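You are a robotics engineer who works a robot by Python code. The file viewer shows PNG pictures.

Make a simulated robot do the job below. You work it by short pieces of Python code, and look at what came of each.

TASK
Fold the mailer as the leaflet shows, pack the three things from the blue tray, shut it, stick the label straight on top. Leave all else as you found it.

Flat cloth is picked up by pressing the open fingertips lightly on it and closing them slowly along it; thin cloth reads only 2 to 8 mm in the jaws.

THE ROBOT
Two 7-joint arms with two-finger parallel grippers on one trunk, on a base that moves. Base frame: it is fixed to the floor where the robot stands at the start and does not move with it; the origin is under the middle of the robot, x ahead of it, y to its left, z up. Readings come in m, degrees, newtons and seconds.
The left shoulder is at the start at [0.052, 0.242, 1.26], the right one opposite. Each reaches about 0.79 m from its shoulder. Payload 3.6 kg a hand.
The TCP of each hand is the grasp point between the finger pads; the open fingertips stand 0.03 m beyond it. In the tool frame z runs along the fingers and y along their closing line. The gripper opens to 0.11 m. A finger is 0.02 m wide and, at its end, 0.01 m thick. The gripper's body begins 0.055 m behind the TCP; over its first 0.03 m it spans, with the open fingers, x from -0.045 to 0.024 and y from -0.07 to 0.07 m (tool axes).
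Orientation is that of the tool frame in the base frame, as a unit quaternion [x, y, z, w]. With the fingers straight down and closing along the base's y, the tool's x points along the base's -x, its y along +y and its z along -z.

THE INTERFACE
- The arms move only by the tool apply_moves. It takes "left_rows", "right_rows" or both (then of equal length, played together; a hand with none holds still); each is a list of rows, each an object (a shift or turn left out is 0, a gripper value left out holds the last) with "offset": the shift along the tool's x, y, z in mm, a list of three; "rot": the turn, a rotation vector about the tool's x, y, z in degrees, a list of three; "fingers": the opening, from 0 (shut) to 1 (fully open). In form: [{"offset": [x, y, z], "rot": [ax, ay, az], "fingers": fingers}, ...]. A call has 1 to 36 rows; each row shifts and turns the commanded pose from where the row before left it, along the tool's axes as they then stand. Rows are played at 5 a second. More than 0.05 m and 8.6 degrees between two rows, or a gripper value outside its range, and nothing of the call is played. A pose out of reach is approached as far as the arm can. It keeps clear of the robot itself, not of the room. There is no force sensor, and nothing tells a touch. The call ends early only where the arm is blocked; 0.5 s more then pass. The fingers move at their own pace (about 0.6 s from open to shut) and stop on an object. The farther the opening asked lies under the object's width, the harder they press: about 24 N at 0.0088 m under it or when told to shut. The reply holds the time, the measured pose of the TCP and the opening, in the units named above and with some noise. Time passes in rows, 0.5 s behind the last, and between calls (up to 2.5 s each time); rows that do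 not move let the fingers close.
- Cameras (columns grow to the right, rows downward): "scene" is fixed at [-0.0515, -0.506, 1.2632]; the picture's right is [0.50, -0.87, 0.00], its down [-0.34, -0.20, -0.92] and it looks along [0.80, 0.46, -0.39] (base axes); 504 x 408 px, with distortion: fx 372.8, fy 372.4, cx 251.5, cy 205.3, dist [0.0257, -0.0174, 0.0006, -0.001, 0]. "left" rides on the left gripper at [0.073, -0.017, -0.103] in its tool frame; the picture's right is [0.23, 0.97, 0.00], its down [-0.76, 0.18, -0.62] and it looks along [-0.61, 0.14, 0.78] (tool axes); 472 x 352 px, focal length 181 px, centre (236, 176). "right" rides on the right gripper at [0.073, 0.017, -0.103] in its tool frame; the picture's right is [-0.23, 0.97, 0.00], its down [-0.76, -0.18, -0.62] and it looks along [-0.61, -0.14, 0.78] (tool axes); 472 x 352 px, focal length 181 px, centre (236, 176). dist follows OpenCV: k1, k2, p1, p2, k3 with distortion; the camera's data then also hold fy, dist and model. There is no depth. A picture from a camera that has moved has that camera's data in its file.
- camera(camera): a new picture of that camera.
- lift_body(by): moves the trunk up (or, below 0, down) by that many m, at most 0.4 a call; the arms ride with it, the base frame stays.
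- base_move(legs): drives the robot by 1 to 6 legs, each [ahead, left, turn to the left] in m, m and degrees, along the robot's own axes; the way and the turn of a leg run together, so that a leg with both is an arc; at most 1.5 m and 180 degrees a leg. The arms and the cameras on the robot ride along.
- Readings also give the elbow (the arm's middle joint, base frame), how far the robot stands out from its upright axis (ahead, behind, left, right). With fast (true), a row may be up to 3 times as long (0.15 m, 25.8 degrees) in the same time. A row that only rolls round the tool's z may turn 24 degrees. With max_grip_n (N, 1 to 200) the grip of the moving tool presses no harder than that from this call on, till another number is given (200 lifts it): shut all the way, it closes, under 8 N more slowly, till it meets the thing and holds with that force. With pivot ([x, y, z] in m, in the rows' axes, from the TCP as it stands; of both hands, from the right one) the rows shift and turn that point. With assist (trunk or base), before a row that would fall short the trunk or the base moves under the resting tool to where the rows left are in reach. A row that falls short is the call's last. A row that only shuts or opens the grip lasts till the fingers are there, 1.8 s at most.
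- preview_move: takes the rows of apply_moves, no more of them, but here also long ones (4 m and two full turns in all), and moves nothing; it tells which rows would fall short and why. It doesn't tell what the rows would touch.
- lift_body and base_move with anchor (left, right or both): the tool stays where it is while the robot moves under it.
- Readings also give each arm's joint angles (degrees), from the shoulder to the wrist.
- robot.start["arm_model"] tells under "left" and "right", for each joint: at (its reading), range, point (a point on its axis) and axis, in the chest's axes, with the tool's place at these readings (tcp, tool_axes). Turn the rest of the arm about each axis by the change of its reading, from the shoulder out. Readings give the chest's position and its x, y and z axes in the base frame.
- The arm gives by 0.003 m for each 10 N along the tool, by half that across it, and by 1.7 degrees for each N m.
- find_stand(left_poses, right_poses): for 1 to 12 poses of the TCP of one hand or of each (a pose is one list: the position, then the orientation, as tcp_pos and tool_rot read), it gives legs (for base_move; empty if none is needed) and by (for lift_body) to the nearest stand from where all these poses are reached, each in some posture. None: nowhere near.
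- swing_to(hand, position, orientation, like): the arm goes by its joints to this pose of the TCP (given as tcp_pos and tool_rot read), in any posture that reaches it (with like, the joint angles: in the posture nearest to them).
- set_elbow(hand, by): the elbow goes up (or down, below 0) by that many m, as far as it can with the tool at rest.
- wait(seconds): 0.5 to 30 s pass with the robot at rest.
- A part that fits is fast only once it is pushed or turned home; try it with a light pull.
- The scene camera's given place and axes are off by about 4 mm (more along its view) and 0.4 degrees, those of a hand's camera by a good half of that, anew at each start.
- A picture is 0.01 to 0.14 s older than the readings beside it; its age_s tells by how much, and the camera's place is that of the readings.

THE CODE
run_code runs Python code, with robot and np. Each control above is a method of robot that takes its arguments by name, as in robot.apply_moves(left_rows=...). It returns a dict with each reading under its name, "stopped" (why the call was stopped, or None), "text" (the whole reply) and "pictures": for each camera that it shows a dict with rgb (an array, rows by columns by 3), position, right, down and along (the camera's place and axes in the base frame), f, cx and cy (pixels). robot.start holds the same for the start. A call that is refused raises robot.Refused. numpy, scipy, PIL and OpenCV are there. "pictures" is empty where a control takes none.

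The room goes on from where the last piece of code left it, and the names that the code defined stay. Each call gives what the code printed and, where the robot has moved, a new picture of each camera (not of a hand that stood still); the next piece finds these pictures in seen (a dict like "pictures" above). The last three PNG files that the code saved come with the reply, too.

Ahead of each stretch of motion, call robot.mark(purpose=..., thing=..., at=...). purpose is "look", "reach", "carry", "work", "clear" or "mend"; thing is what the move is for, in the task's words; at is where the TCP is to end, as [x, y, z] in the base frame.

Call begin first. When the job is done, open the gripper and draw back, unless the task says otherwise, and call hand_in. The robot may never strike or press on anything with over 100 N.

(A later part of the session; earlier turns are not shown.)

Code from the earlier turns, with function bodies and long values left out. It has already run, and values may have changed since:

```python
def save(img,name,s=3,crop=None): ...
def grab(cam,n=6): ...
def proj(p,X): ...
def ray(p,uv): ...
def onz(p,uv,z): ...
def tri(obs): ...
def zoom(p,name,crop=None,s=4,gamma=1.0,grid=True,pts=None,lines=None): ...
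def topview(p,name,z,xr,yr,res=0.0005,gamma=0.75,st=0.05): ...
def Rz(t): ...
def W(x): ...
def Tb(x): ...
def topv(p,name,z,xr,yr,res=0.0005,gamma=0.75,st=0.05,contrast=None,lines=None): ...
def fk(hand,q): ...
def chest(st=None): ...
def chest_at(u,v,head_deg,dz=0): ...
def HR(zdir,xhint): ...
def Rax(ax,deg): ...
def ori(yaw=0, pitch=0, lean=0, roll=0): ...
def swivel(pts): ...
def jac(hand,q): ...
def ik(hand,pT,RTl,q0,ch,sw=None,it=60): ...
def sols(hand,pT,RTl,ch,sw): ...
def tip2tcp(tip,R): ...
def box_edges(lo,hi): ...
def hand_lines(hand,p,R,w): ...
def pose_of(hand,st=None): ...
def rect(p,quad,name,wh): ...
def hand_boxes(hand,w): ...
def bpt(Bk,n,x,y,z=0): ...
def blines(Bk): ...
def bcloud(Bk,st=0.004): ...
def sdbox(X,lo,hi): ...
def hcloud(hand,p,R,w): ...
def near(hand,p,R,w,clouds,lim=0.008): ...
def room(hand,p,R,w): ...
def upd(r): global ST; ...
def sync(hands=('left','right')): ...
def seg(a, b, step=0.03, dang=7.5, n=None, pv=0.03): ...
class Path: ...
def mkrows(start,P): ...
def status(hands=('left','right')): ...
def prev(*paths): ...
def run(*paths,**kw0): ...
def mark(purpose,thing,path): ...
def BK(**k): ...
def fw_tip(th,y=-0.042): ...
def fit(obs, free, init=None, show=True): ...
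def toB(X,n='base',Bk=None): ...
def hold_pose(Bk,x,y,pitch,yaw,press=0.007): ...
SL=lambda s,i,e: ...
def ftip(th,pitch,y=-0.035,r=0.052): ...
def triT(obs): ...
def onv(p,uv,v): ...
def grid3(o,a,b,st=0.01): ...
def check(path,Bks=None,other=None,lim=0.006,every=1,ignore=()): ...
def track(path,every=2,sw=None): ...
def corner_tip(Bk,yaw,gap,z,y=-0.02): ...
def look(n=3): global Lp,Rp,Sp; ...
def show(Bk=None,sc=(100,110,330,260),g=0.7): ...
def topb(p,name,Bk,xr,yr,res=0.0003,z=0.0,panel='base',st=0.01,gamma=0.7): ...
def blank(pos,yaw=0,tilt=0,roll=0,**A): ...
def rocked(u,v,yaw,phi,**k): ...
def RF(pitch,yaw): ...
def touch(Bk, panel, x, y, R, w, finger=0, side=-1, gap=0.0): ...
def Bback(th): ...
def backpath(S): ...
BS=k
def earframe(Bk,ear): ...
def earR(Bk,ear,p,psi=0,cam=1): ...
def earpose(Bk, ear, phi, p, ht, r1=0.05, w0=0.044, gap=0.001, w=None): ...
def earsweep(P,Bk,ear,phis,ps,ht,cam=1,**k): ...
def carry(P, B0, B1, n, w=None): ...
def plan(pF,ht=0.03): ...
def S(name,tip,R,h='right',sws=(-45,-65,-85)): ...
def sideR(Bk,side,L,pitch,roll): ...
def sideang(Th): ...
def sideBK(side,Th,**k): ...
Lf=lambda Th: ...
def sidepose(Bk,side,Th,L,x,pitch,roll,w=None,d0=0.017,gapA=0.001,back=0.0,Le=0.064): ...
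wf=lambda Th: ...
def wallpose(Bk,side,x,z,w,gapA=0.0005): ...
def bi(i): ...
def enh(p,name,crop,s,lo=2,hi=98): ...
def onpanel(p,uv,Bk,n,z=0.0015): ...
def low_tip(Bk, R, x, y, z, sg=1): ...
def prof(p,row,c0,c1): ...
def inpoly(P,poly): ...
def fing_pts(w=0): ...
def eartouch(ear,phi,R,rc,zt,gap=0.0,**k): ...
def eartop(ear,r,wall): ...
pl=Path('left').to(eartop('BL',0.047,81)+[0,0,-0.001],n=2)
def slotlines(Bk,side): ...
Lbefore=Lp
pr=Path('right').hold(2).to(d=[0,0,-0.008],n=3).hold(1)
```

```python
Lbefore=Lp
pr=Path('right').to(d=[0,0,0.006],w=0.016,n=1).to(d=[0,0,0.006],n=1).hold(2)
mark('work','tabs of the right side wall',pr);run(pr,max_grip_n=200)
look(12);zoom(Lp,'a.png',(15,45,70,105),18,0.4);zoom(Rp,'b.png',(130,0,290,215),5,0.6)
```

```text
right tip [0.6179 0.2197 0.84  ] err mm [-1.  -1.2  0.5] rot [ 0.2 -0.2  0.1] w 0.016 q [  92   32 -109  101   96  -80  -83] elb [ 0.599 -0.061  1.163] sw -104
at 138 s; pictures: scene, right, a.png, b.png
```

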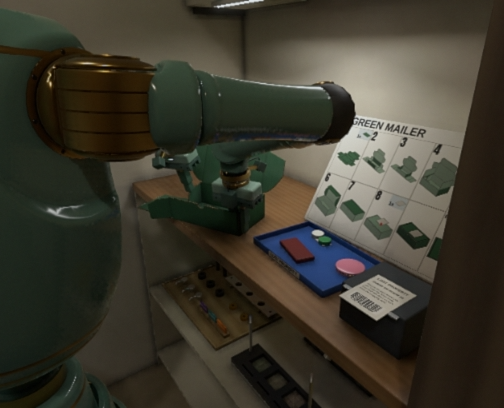

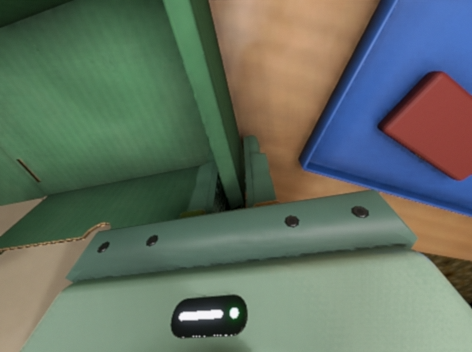

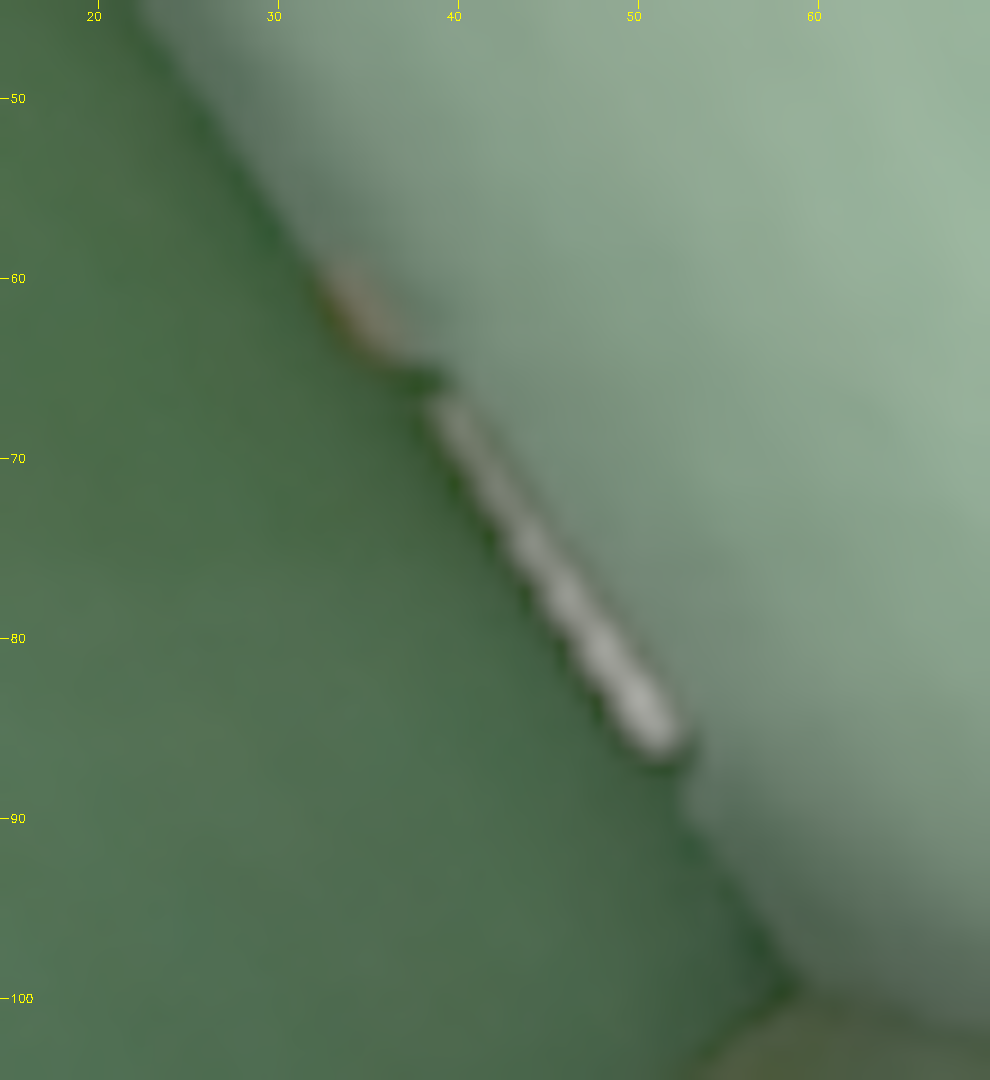

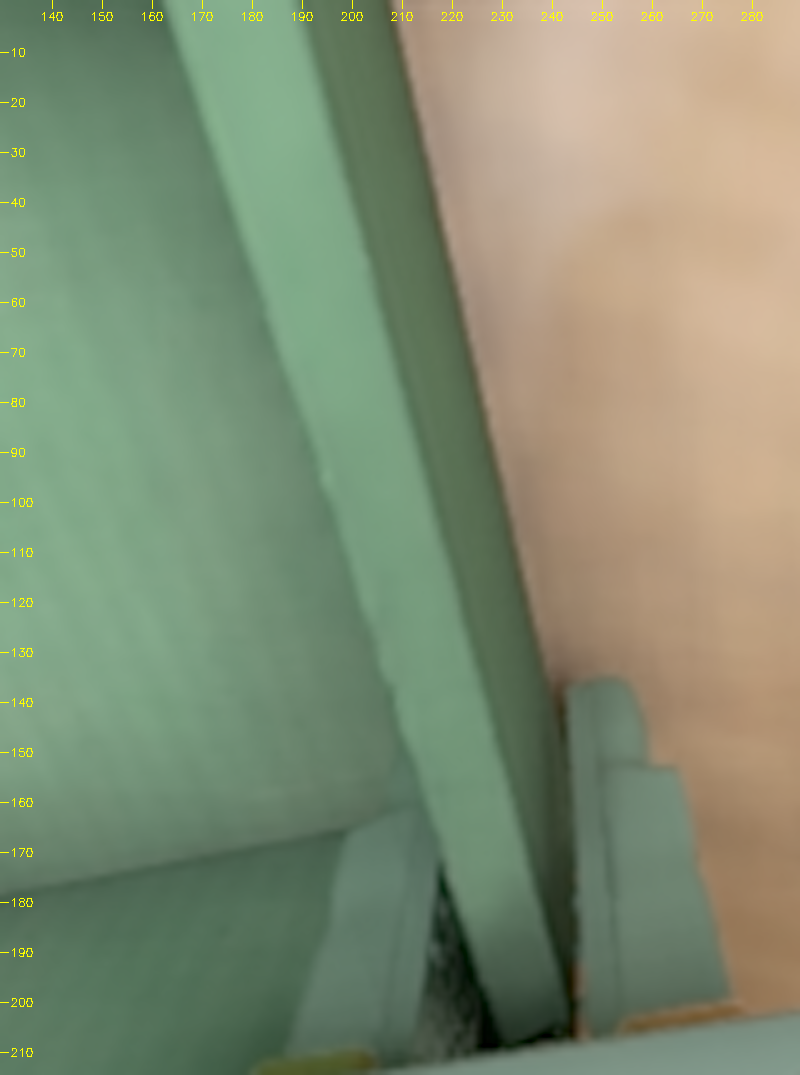

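```python
BS.update(B=89,F=86)
Bk=BK()
pr=Path('right').to([0.6189,0.2209,0.843],n=1).to(w=0.0,n=1).hold(3).to(d=[0,0,-0.006],n=2)
pl=Path('left').hold(5).to(d=[0,0,0.024],n=2)
RE=sideR(Bk,'L',22,14,0)
tA=eartouch('FL',-30,RE,0.048,0.026,gap=0.007)
pl.via([bpt(Bk,'base',-0.03,0.17,0.08),bpt(Bk,'base',-0.125,0.185,0.07),tA],RE,n=8);n0=len(pl.P)
p2=Path('left',pl.cur)
phs=[-20,-5,10,25,40,55,70,85,100,114,128,141,152,161,169]
for ph in phs:
    RE=sideR(Bk,'L',22,np.interp(ph,[-20,110],[14,-3]),0)
    t=eartouch('FL',ph,RE,np.interp(ph,[0,45,90,135,168],[0.048,0.051,0.047,0.039,0.035]),0.022);p2.to(t,RE,n=1);print(ph,toB(t,'base',Bk).round(4))
check(pl,Bk,pr,lim=0.008);check(p2,lambda i:BK(FL=phs[i]),Path('right',pr.cur),lim=0.006)
pa=Path('left');pa.P=pl.P+p2.P;track(pa,sw=48);prev(pa)
```

```text
-20 [-0.0951  0.1449  0.022 ]
-5 [-0.0824  0.1516  0.022 ]
10 [-0.0693  0.1553  0.022 ]
25 [-0.0564  0.156   0.022 ]
40 [-0.043   0.1532  0.022 ]
55 [-0.0315  0.1452  0.022 ]
70 [-0.023   0.1335  0.022 ]
85 [-0.0182  0.1199  0.022 ]
100 [-0.0181  0.1078  0.022 ]
114 [-0.0208  0.0981  0.022 ]
128 [-0.0254  0.0897  0.022 ]
141 [-0.0312  0.0827  0.022 ]
152 [-0.0371  0.0777  0.022 ]
161 [-0.0425  0.0747  0.022 ]
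169 [-0.0476  0.0726  0.022 ]
left 15 {('tipp', 'BL'): (-0.1, 0), ('tipm', 'BL'): (-0.4, 0), 'table': (47, 0), 'wall': (195, 10), ('tipp', 'FL'): (5.7, 13), ('tipm', 'FL'): (6.4, 13), ('finp', 'FL'): (5.8, 14)}
left 15 {('tipp', 'FL'): (0.8, 0), ('finp', 'FL'): (1.8, 0), ('tipm', 'FL'): (0.9, 2), ('finm', 'FL'): (2.9, 4), 'table': (19, 5), 'wall': (164, 5)}
left ik err 0.000 min [  33.   15.  -52.   82.   76. -124.   77.] max [  58.   36.  -37.  126.   99. -104.   95.] end [  53.   18.  -50.   88.   98. -110.   87.] elbow vmax 0.600 zmin 0.965
left 30 every row is in reach
at 138 s; pictures: scene
```

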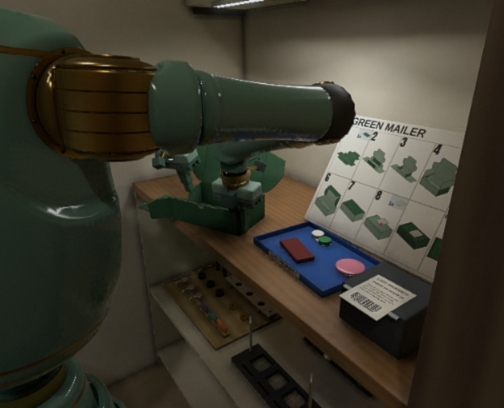

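```python
mark('reach','front left ear of the mailer',pl);run(pl,pr)
look(4);show(BK(),sc=(130,100,360,270))
```

```text
left tip [0.4673 0.4124 0.8563] err mm [ 0.7  1.3 -0.7] rot [ 0.3 -0.1 -0.3] w 0.0 q [  31   31  -39  121   80 -109   85] elb [0.137 0.573 0.952] sw 44
right tip [0.6202 0.2205 0.8425] err mm [ 1.3 -0.4  5.5] rot [ 0.1 -0.2  0.1] w 0.0085 q [  93   32 -109  101   96  -80  -83] elb [ 0.599 -0.061  1.163] sw -104
at 141 s; pictures: scene, right, left, a.png, b.png, c.png
```

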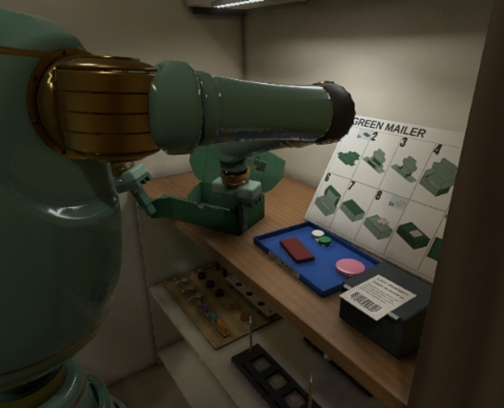

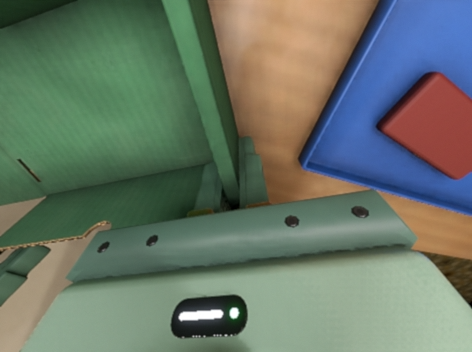

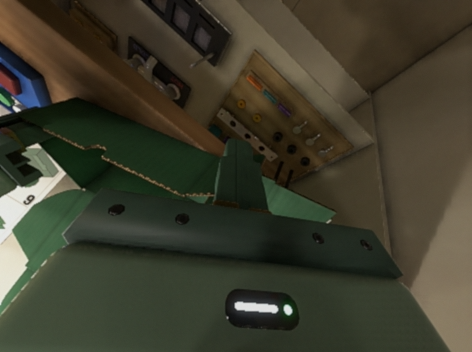

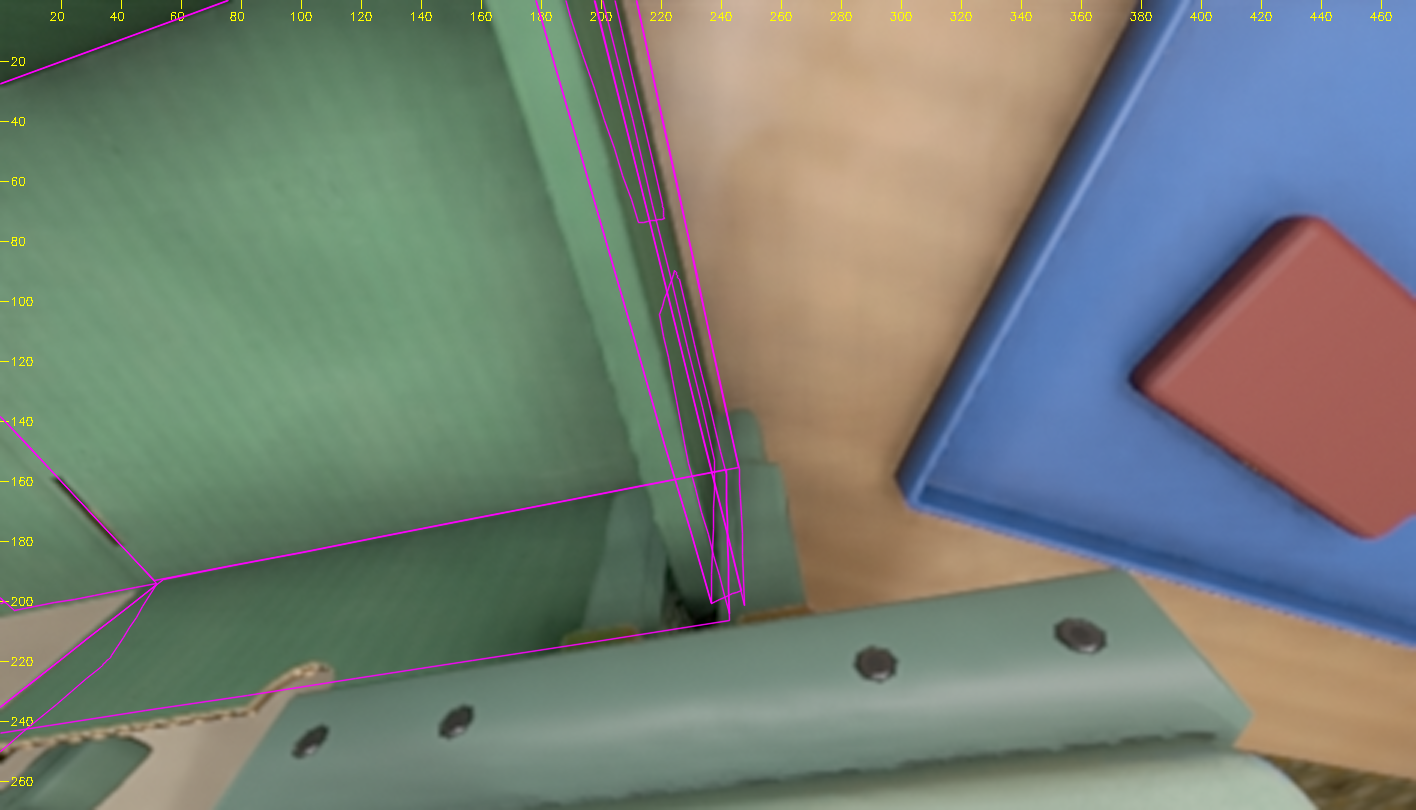

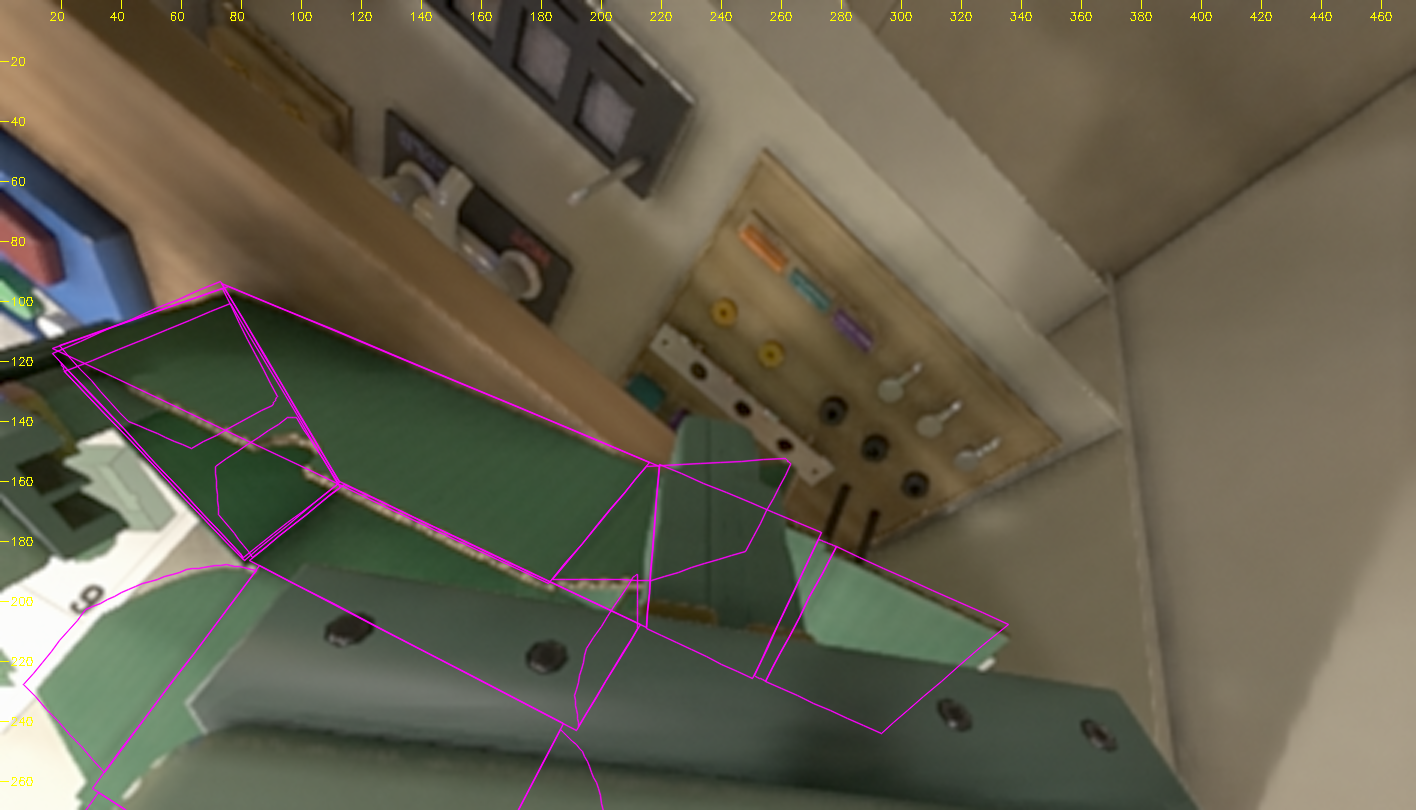

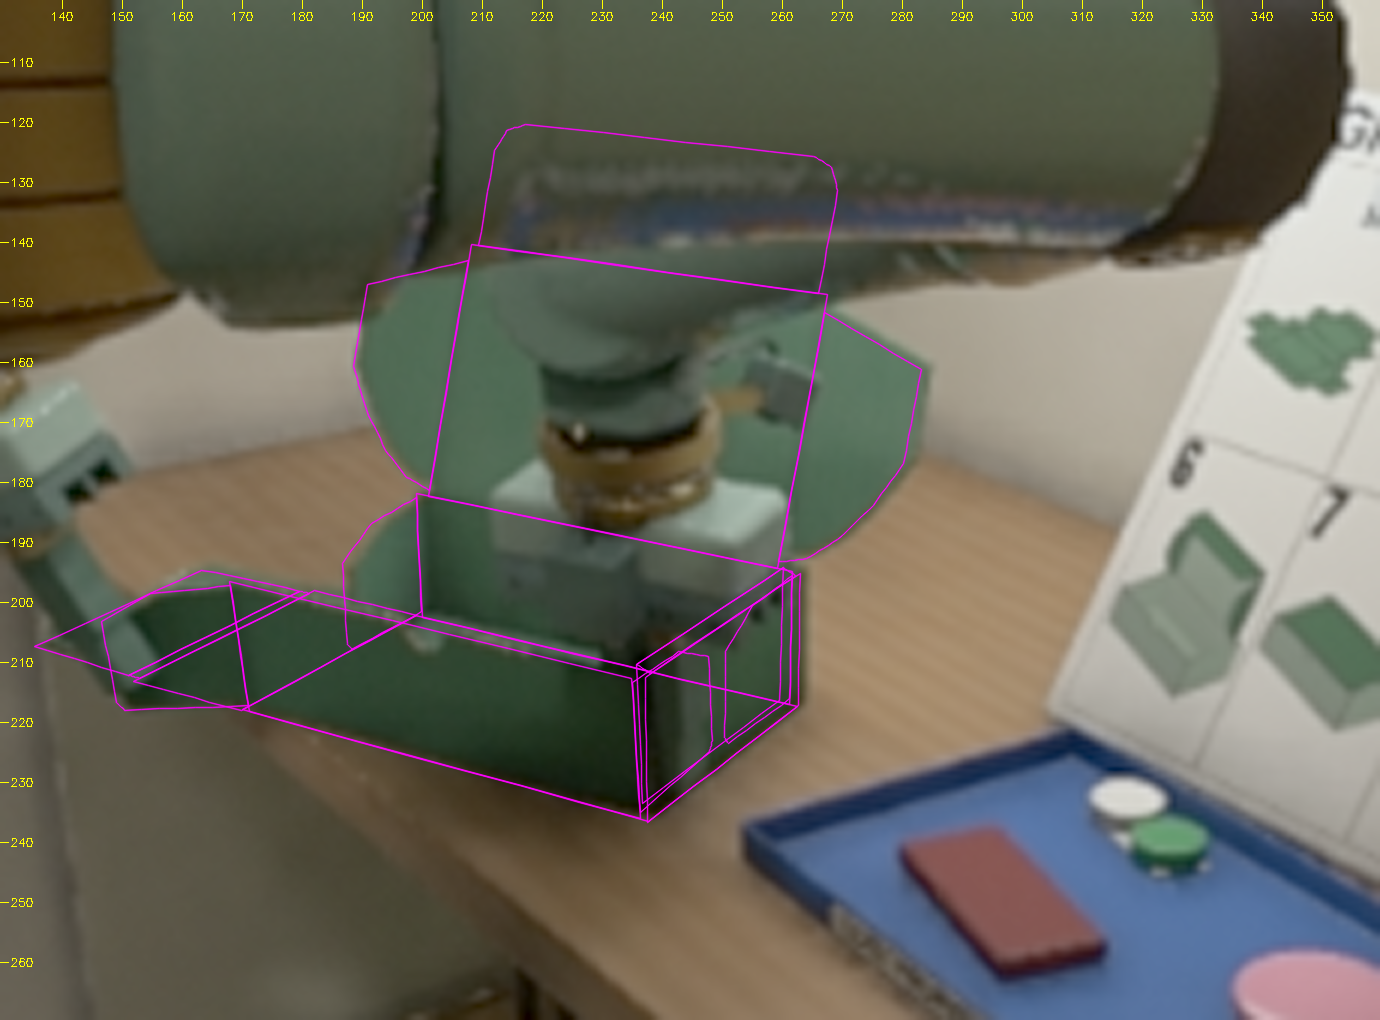

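```python
p2=Path('left')
for ph in phs:
    RE=sideR(Bk,'L',22,np.interp(ph,[-20,110],[14,-3]),0)
    t=eartouch('FL',ph,RE,np.interp(ph,[0,45,90,135,168],[0.048,0.051,0.047,0.039,0.035]),0.022);p2.to(t,RE,n=1)
p2.hold(6)
mark('work','front left ear of the mailer',p2);run(p2)
look(4);zoom(Lp,'a.png',(0,0,472,270),3,0.6,lines=blines(BK(FL=169)))
```

```text
left tip [0.548  0.3814 0.8522] err mm [-0.5  0.5 -0.8] rot [ 0.1 -0.1 -0.1] w 0.0 q [  50   16  -45   89   96 -116   88] elb [0.254 0.541 0.984] sw 42
at 145 s; pictures: scene, left, a.png
```

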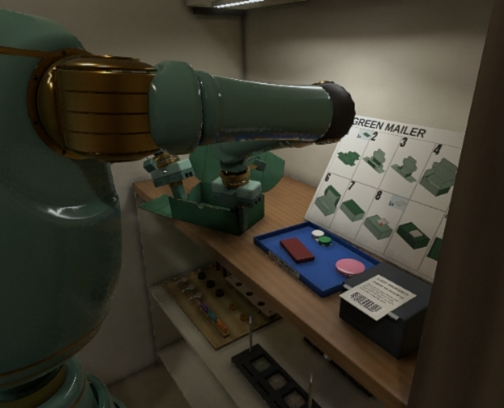

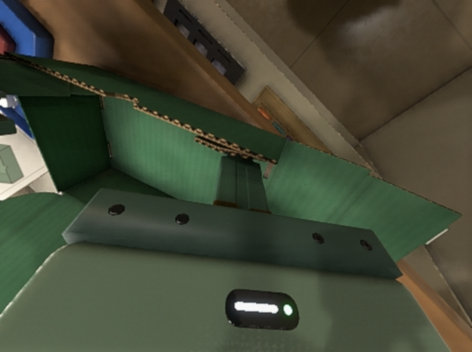

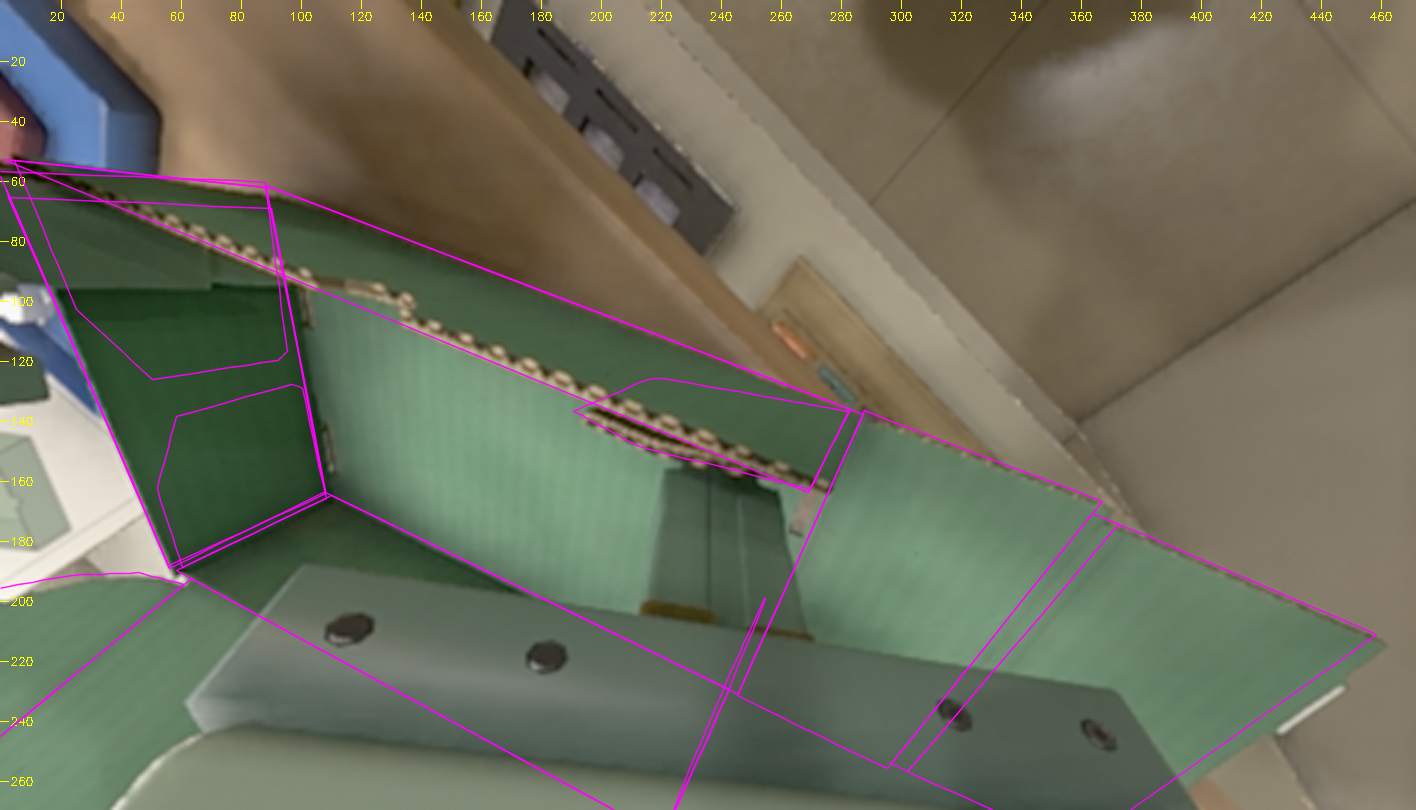

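```python
BS['F']=85;Bk=BK()
pl=Path('left').hold(7)
for ph in [148,124,100,80]:
    t=eartouch('FL',ph,RE,np.interp(ph,[0,45,90,135,168],[0.048,0.051,0.046,0.039,0.035]),0.024);pl.to(t,RE,n=1)
RT_=sideR(Bk,'L',8,0,0)
offF=Bk['base'][0]@np.array([0.006,0,0.0])
tt=eartop('FL',0.036,85)+offF+[0,0,0.012]
pl.via([bpt(Bk,'base',-0.024,0.13,0.078),tt],RT_,n=5)
check(pl,lambda i:BK(FL=169 if i<7 else [148,124,100,91][min(3,i-7)]),Path('right'),lim=0.005);track(pl,sw=45)
mark('reach','top edge of the front left ear',pl);run(pl)
look(8);BS['FL']=91;show(BK(),sc=(130,100,360,270))
```

```text
left 16 {('tipp', 'FL'): (3.0, 0), ('tipm', 'FL'): (0.7, 7), 'table': (19, 0), 'wall': (165, 10), ('finm', 'FL'): (4.7, 9)}
left ik err 0.000 min [  51.   14.  -47.   84.   97. -139.   81.] max [  59.   21.  -43.   90.  106. -113.  106.] end [  59.   14.  -47.   89.  106. -139.  106.] elbow vmax 0.567 zmin 0.991
left tip [0.5517 0.4189 0.9071] err mm [-1.2  0.9  0.2] rot [-0. -0.  0.] w 0.0 q [  64   18  -54   90  107 -130  104] elb [0.289 0.563 1.043] sw 54
at 149 s; pictures: scene, left, a.png, b.png, c.png
```

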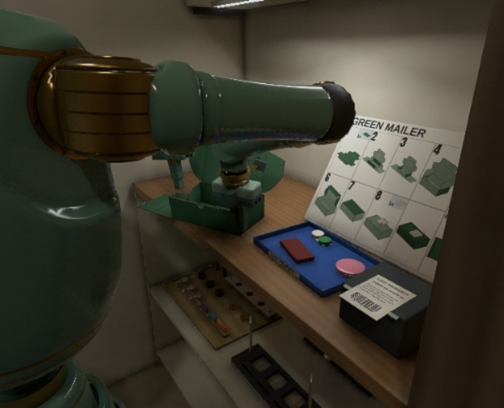

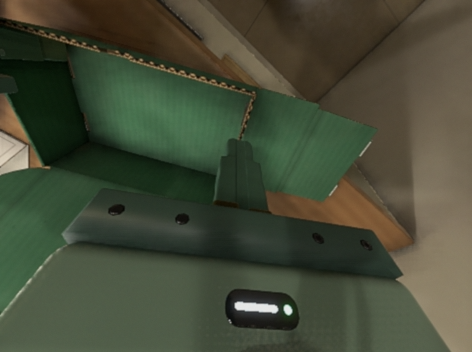

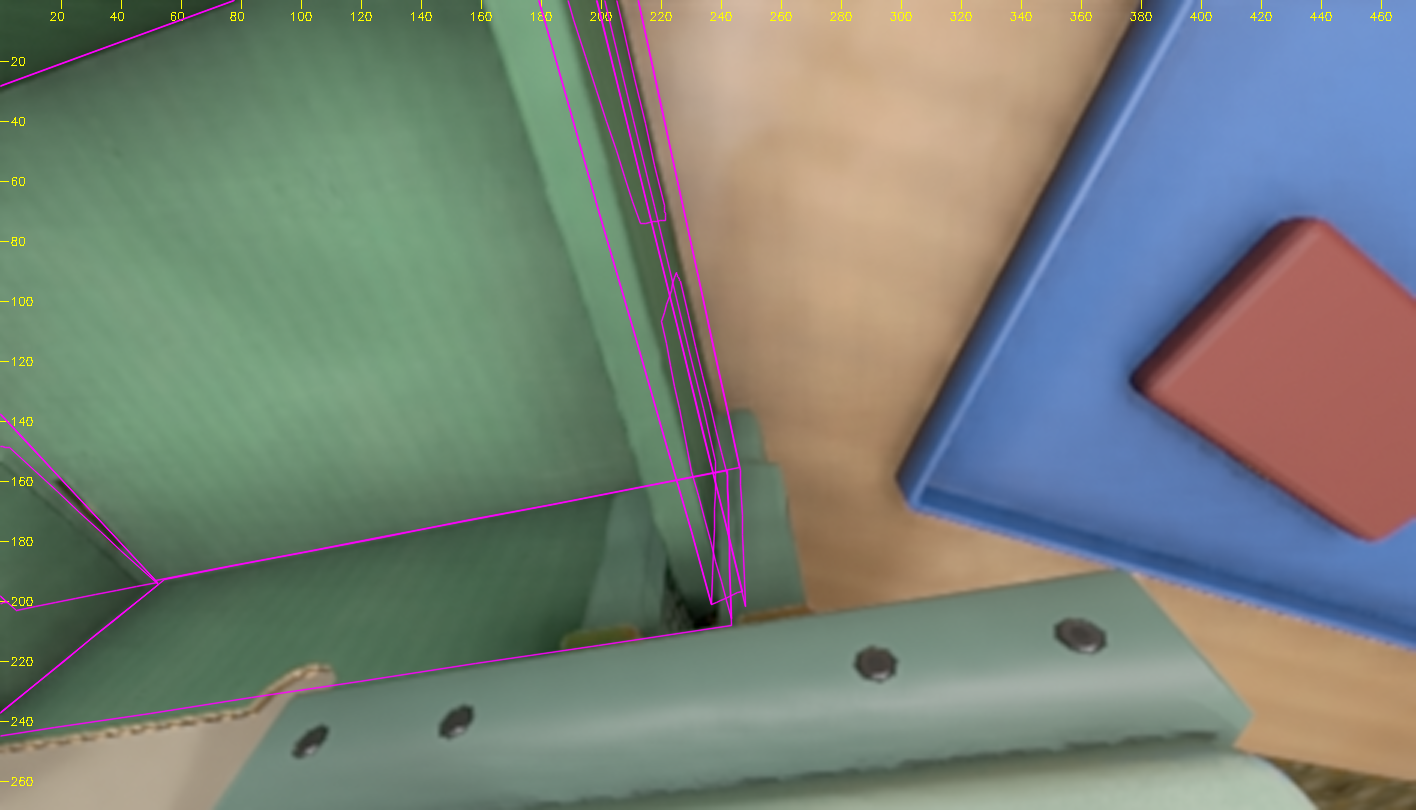

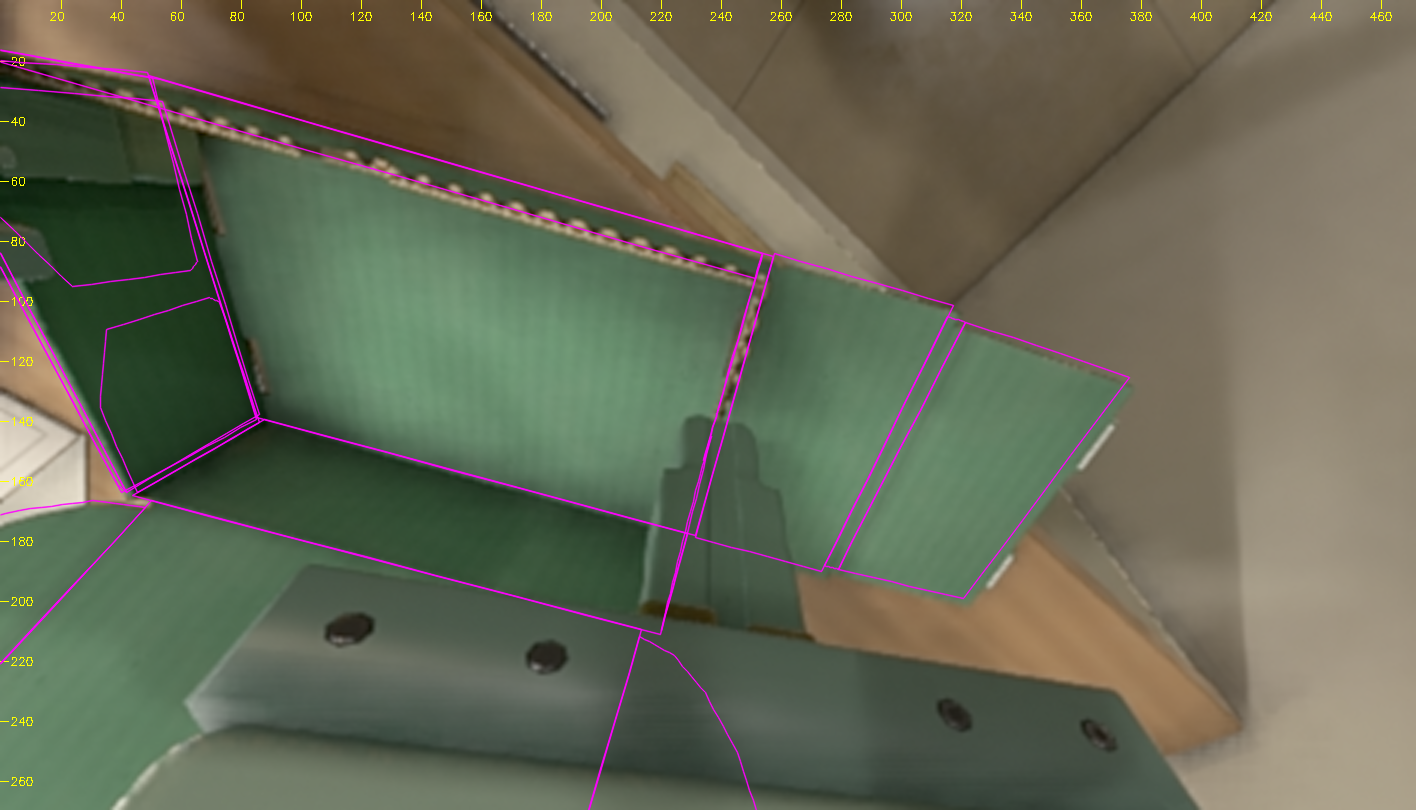

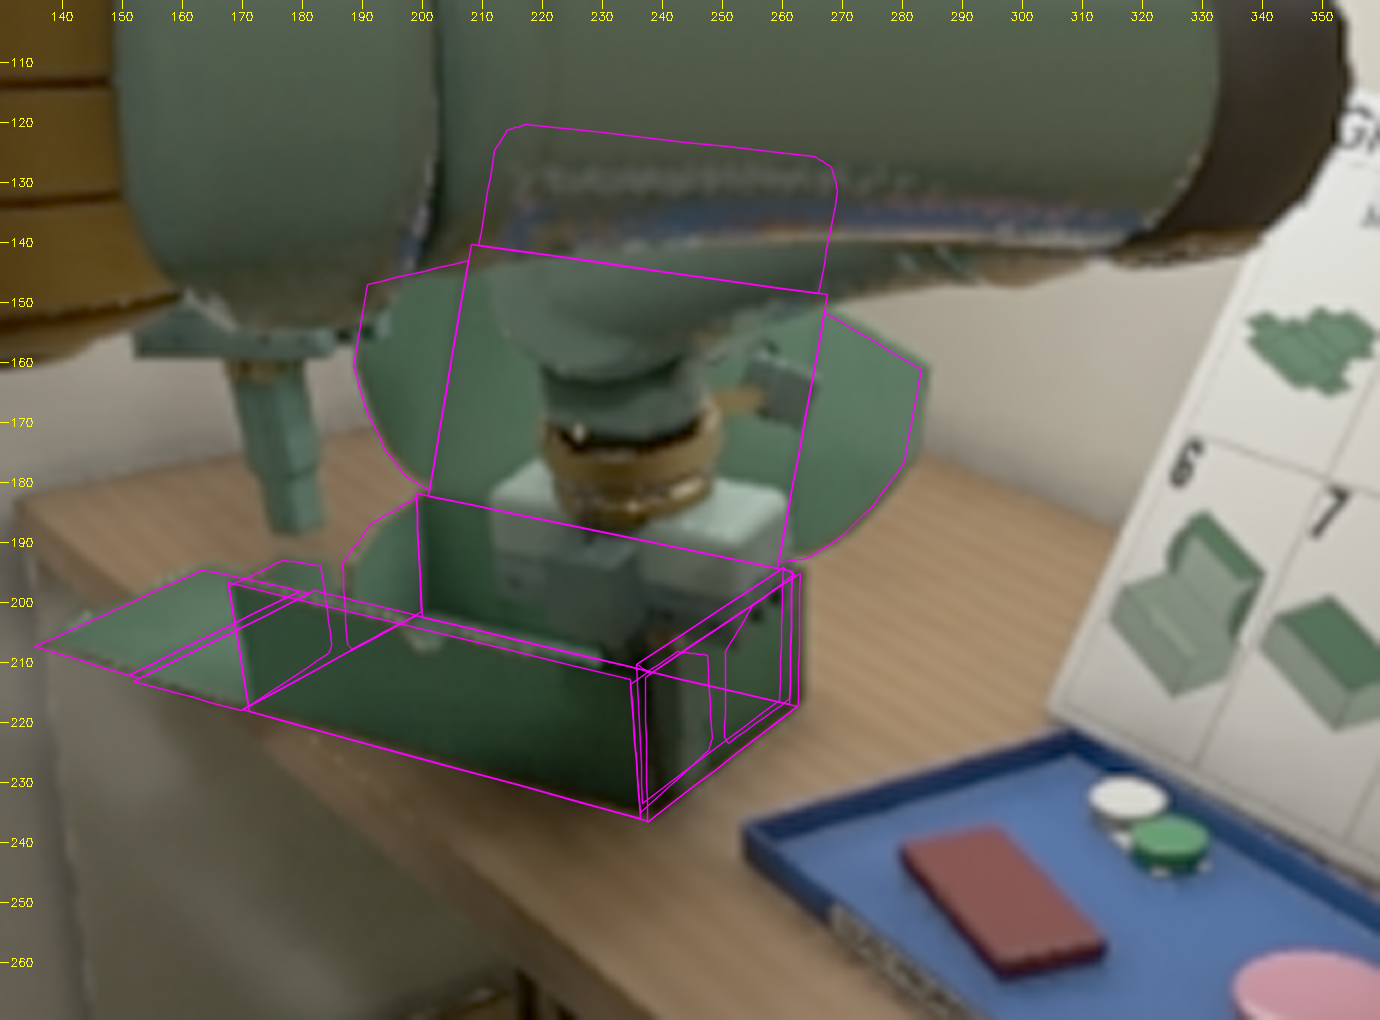

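```python
Lbefore=Lp
pl=Path('left').to(eartop('FL',0.036,85)+offF+[0,0,-0.001],n=2)
for a,dz in [(87,-0.003),(89,-0.004),(91,-0.004)]: pl.to(eartop('FL',0.036,a)+offF+[0,0,dz],n=1)
pr=Path('right').hold(5).to(d=[0,0,-0.007],n=3).hold(1)
mark('work','front wall of the mailer, by its left ear',pl);run(pl,pr,max_grip_n=14)
look(12);show(BK(F=90),sc=(130,100,360,270));zoom(Lp,'a.png',(0,50,110,185),8,0.4);zoom(Lbefore,'c.png',(0,40,110,175),8,0.4)
```

```text
left tip [0.5558 0.4192 0.8954] err mm [-3.  -1.6  8.1] rot [-0.6  0.5 -0.2] w 0.0 q [  62   17  -54   87  105 -128  100] elb [0.289 0.56  1.037] sw 53
right tip [0.6204 0.221  0.842 ] err mm [ 1.5  0.1 12. ] rot [ 0.1 -0.1 -0.2] w 0.009 q [  92   32 -109  100   97  -80  -83] elb [ 0.599 -0.06   1.161] sw -103
at 151 s; pictures: scene, left, b.png, a.png, c.png
```

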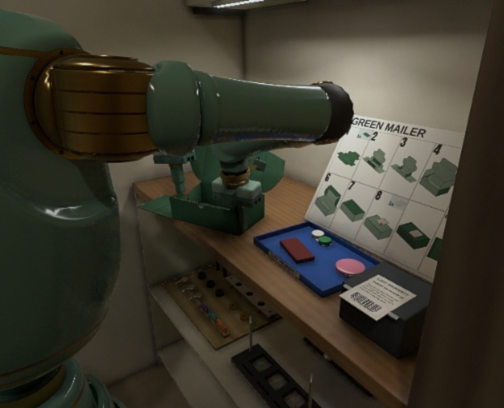

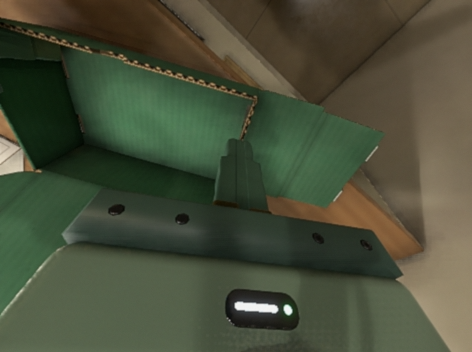

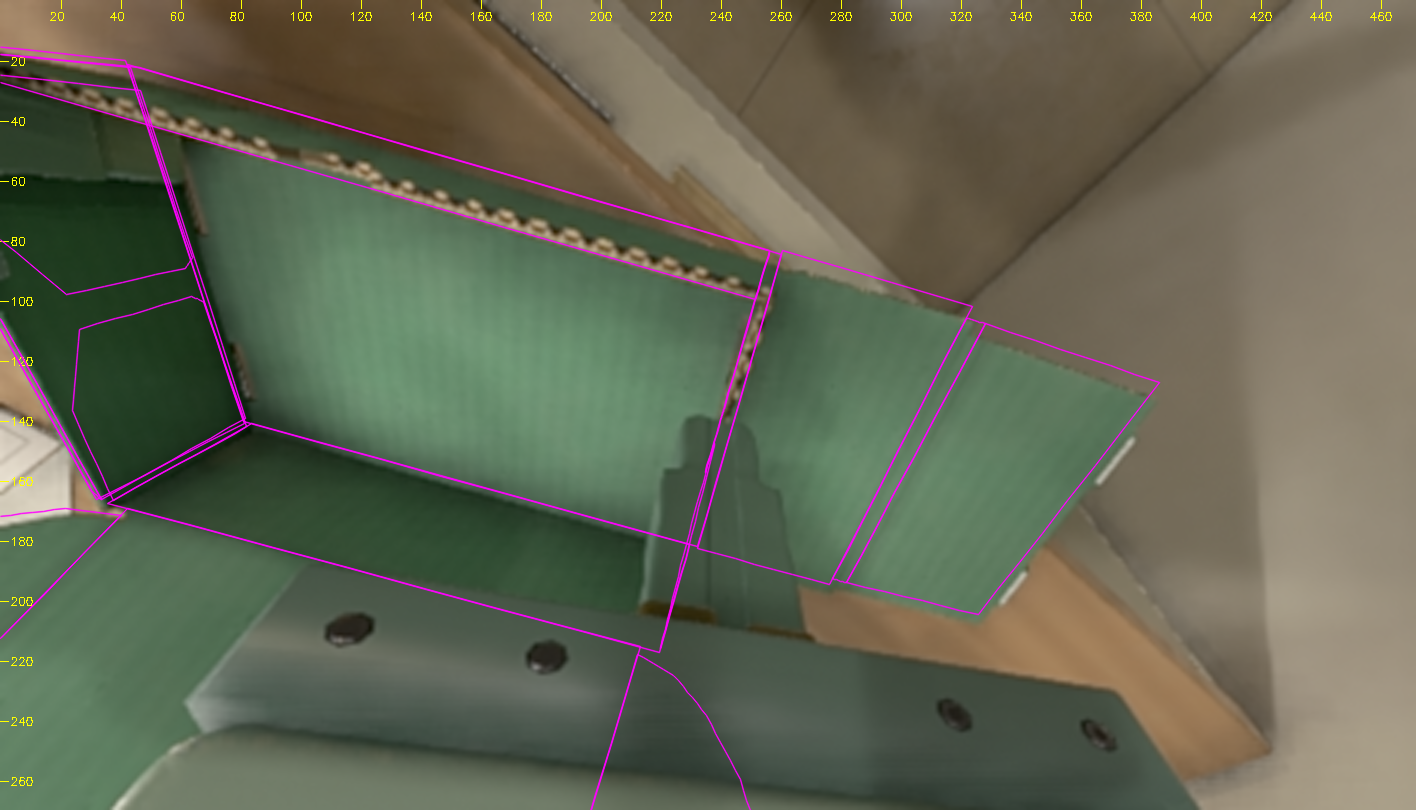

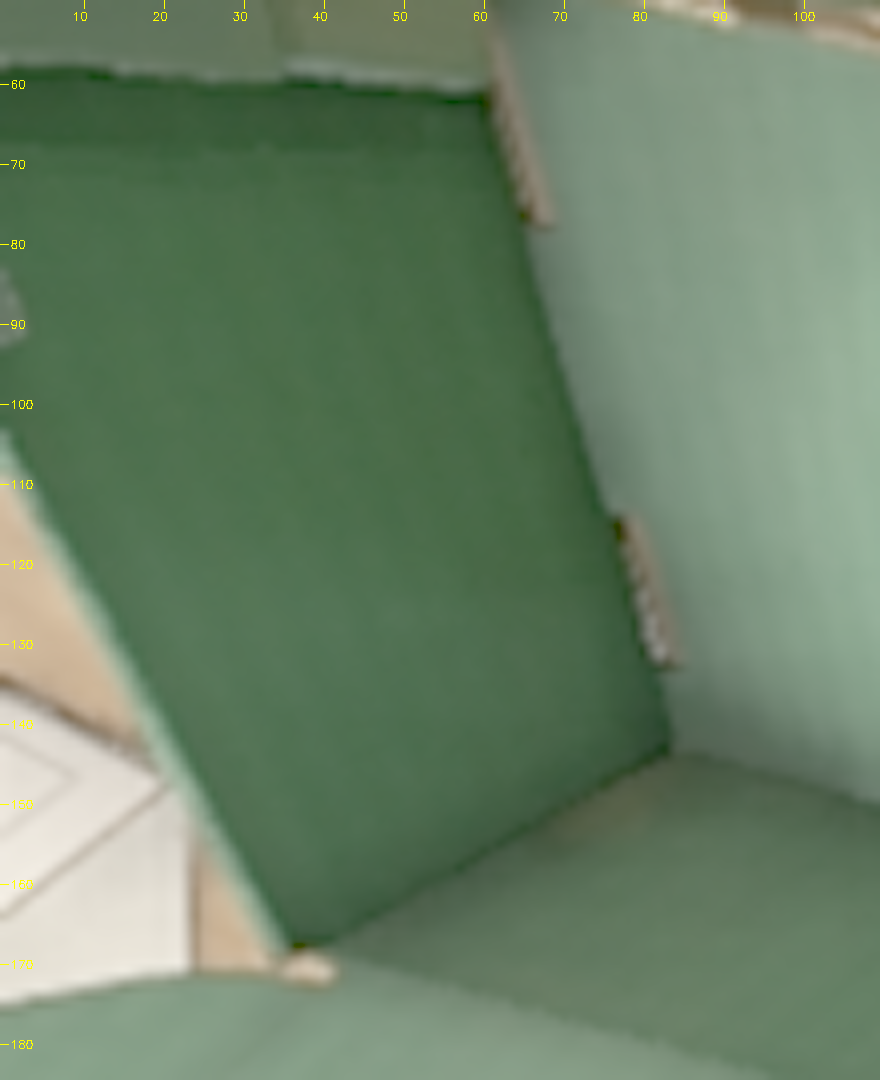

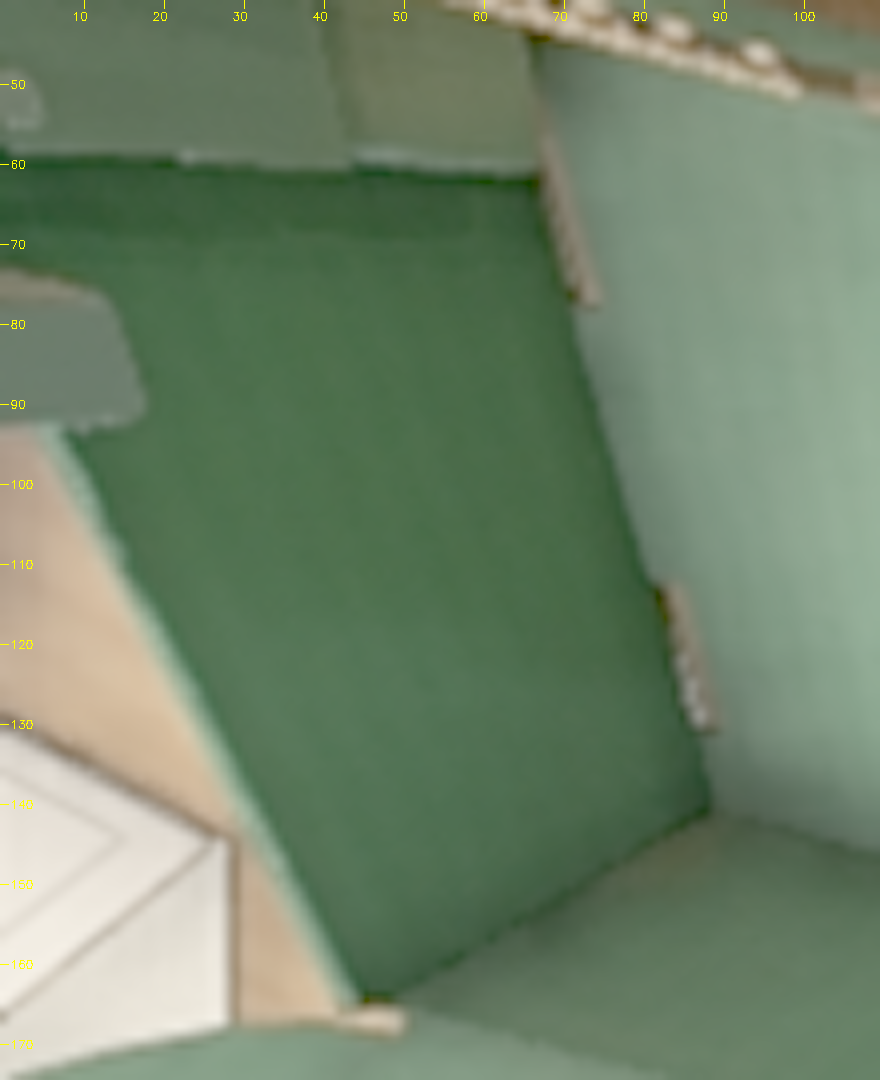

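```python
Lbefore=Lp
Rn=sideR(Bk,'R',0,-2,180)
pr=Path('right').to(d=[0,0,0.007],n=1).to(pr.tip if False else None,n=1)
pr=Path('right').to(d=[0,0,0.007],n=1);pr.to(pr.tip+Bk['base'][0]@[0.001,0,0],Rn,n=3).hold(2)
check(pr,BK(F=90),Path('left'),lim=0.012,ignore=[(a,b) for a in ('tip','fin') for b in ('SR','IR','PR','FR','base')])
mark('work','front wall of the mailer',pr);run(pr,max_grip_n=8);status(['left'])
look(12);show(BK(F=90),sc=(130,100,360,270));zoom(Lp,'a.png',(0,50,110,185),8,0.4);zoom(Rp,'c.png',(130,0,290,215),5,0.6)
```

```text
right 6 {('tipp', 'F'): (0.2, 0), ('finp', 'F'): (-2.8, 0), ('tipm', 'F'): (0.4, 0), ('finm', 'F'): (-4.8, 0), 'table': (6, 0), 'wall': (459, 3)}
right tip [0.6205 0.2215 0.8376] err mm [0.7 0.2 0.6] rot [ 0.2 -0.4  0.2] w 0.009 q [  92   29 -108   92  110  -84  -92] elb [ 0.6   -0.046  1.161] sw -103
left tip [0.5606 0.4218 0.8922] err mm [1.8 1.1 4.8] rot [-0.1 -0.3  0.2] w 0.0 q [  62   17  -53   87  103 -128  100] elb [0.29  0.559 1.034] sw 52
at 152 s; pictures: scene, right, left, b.png, a.png, c.png
```

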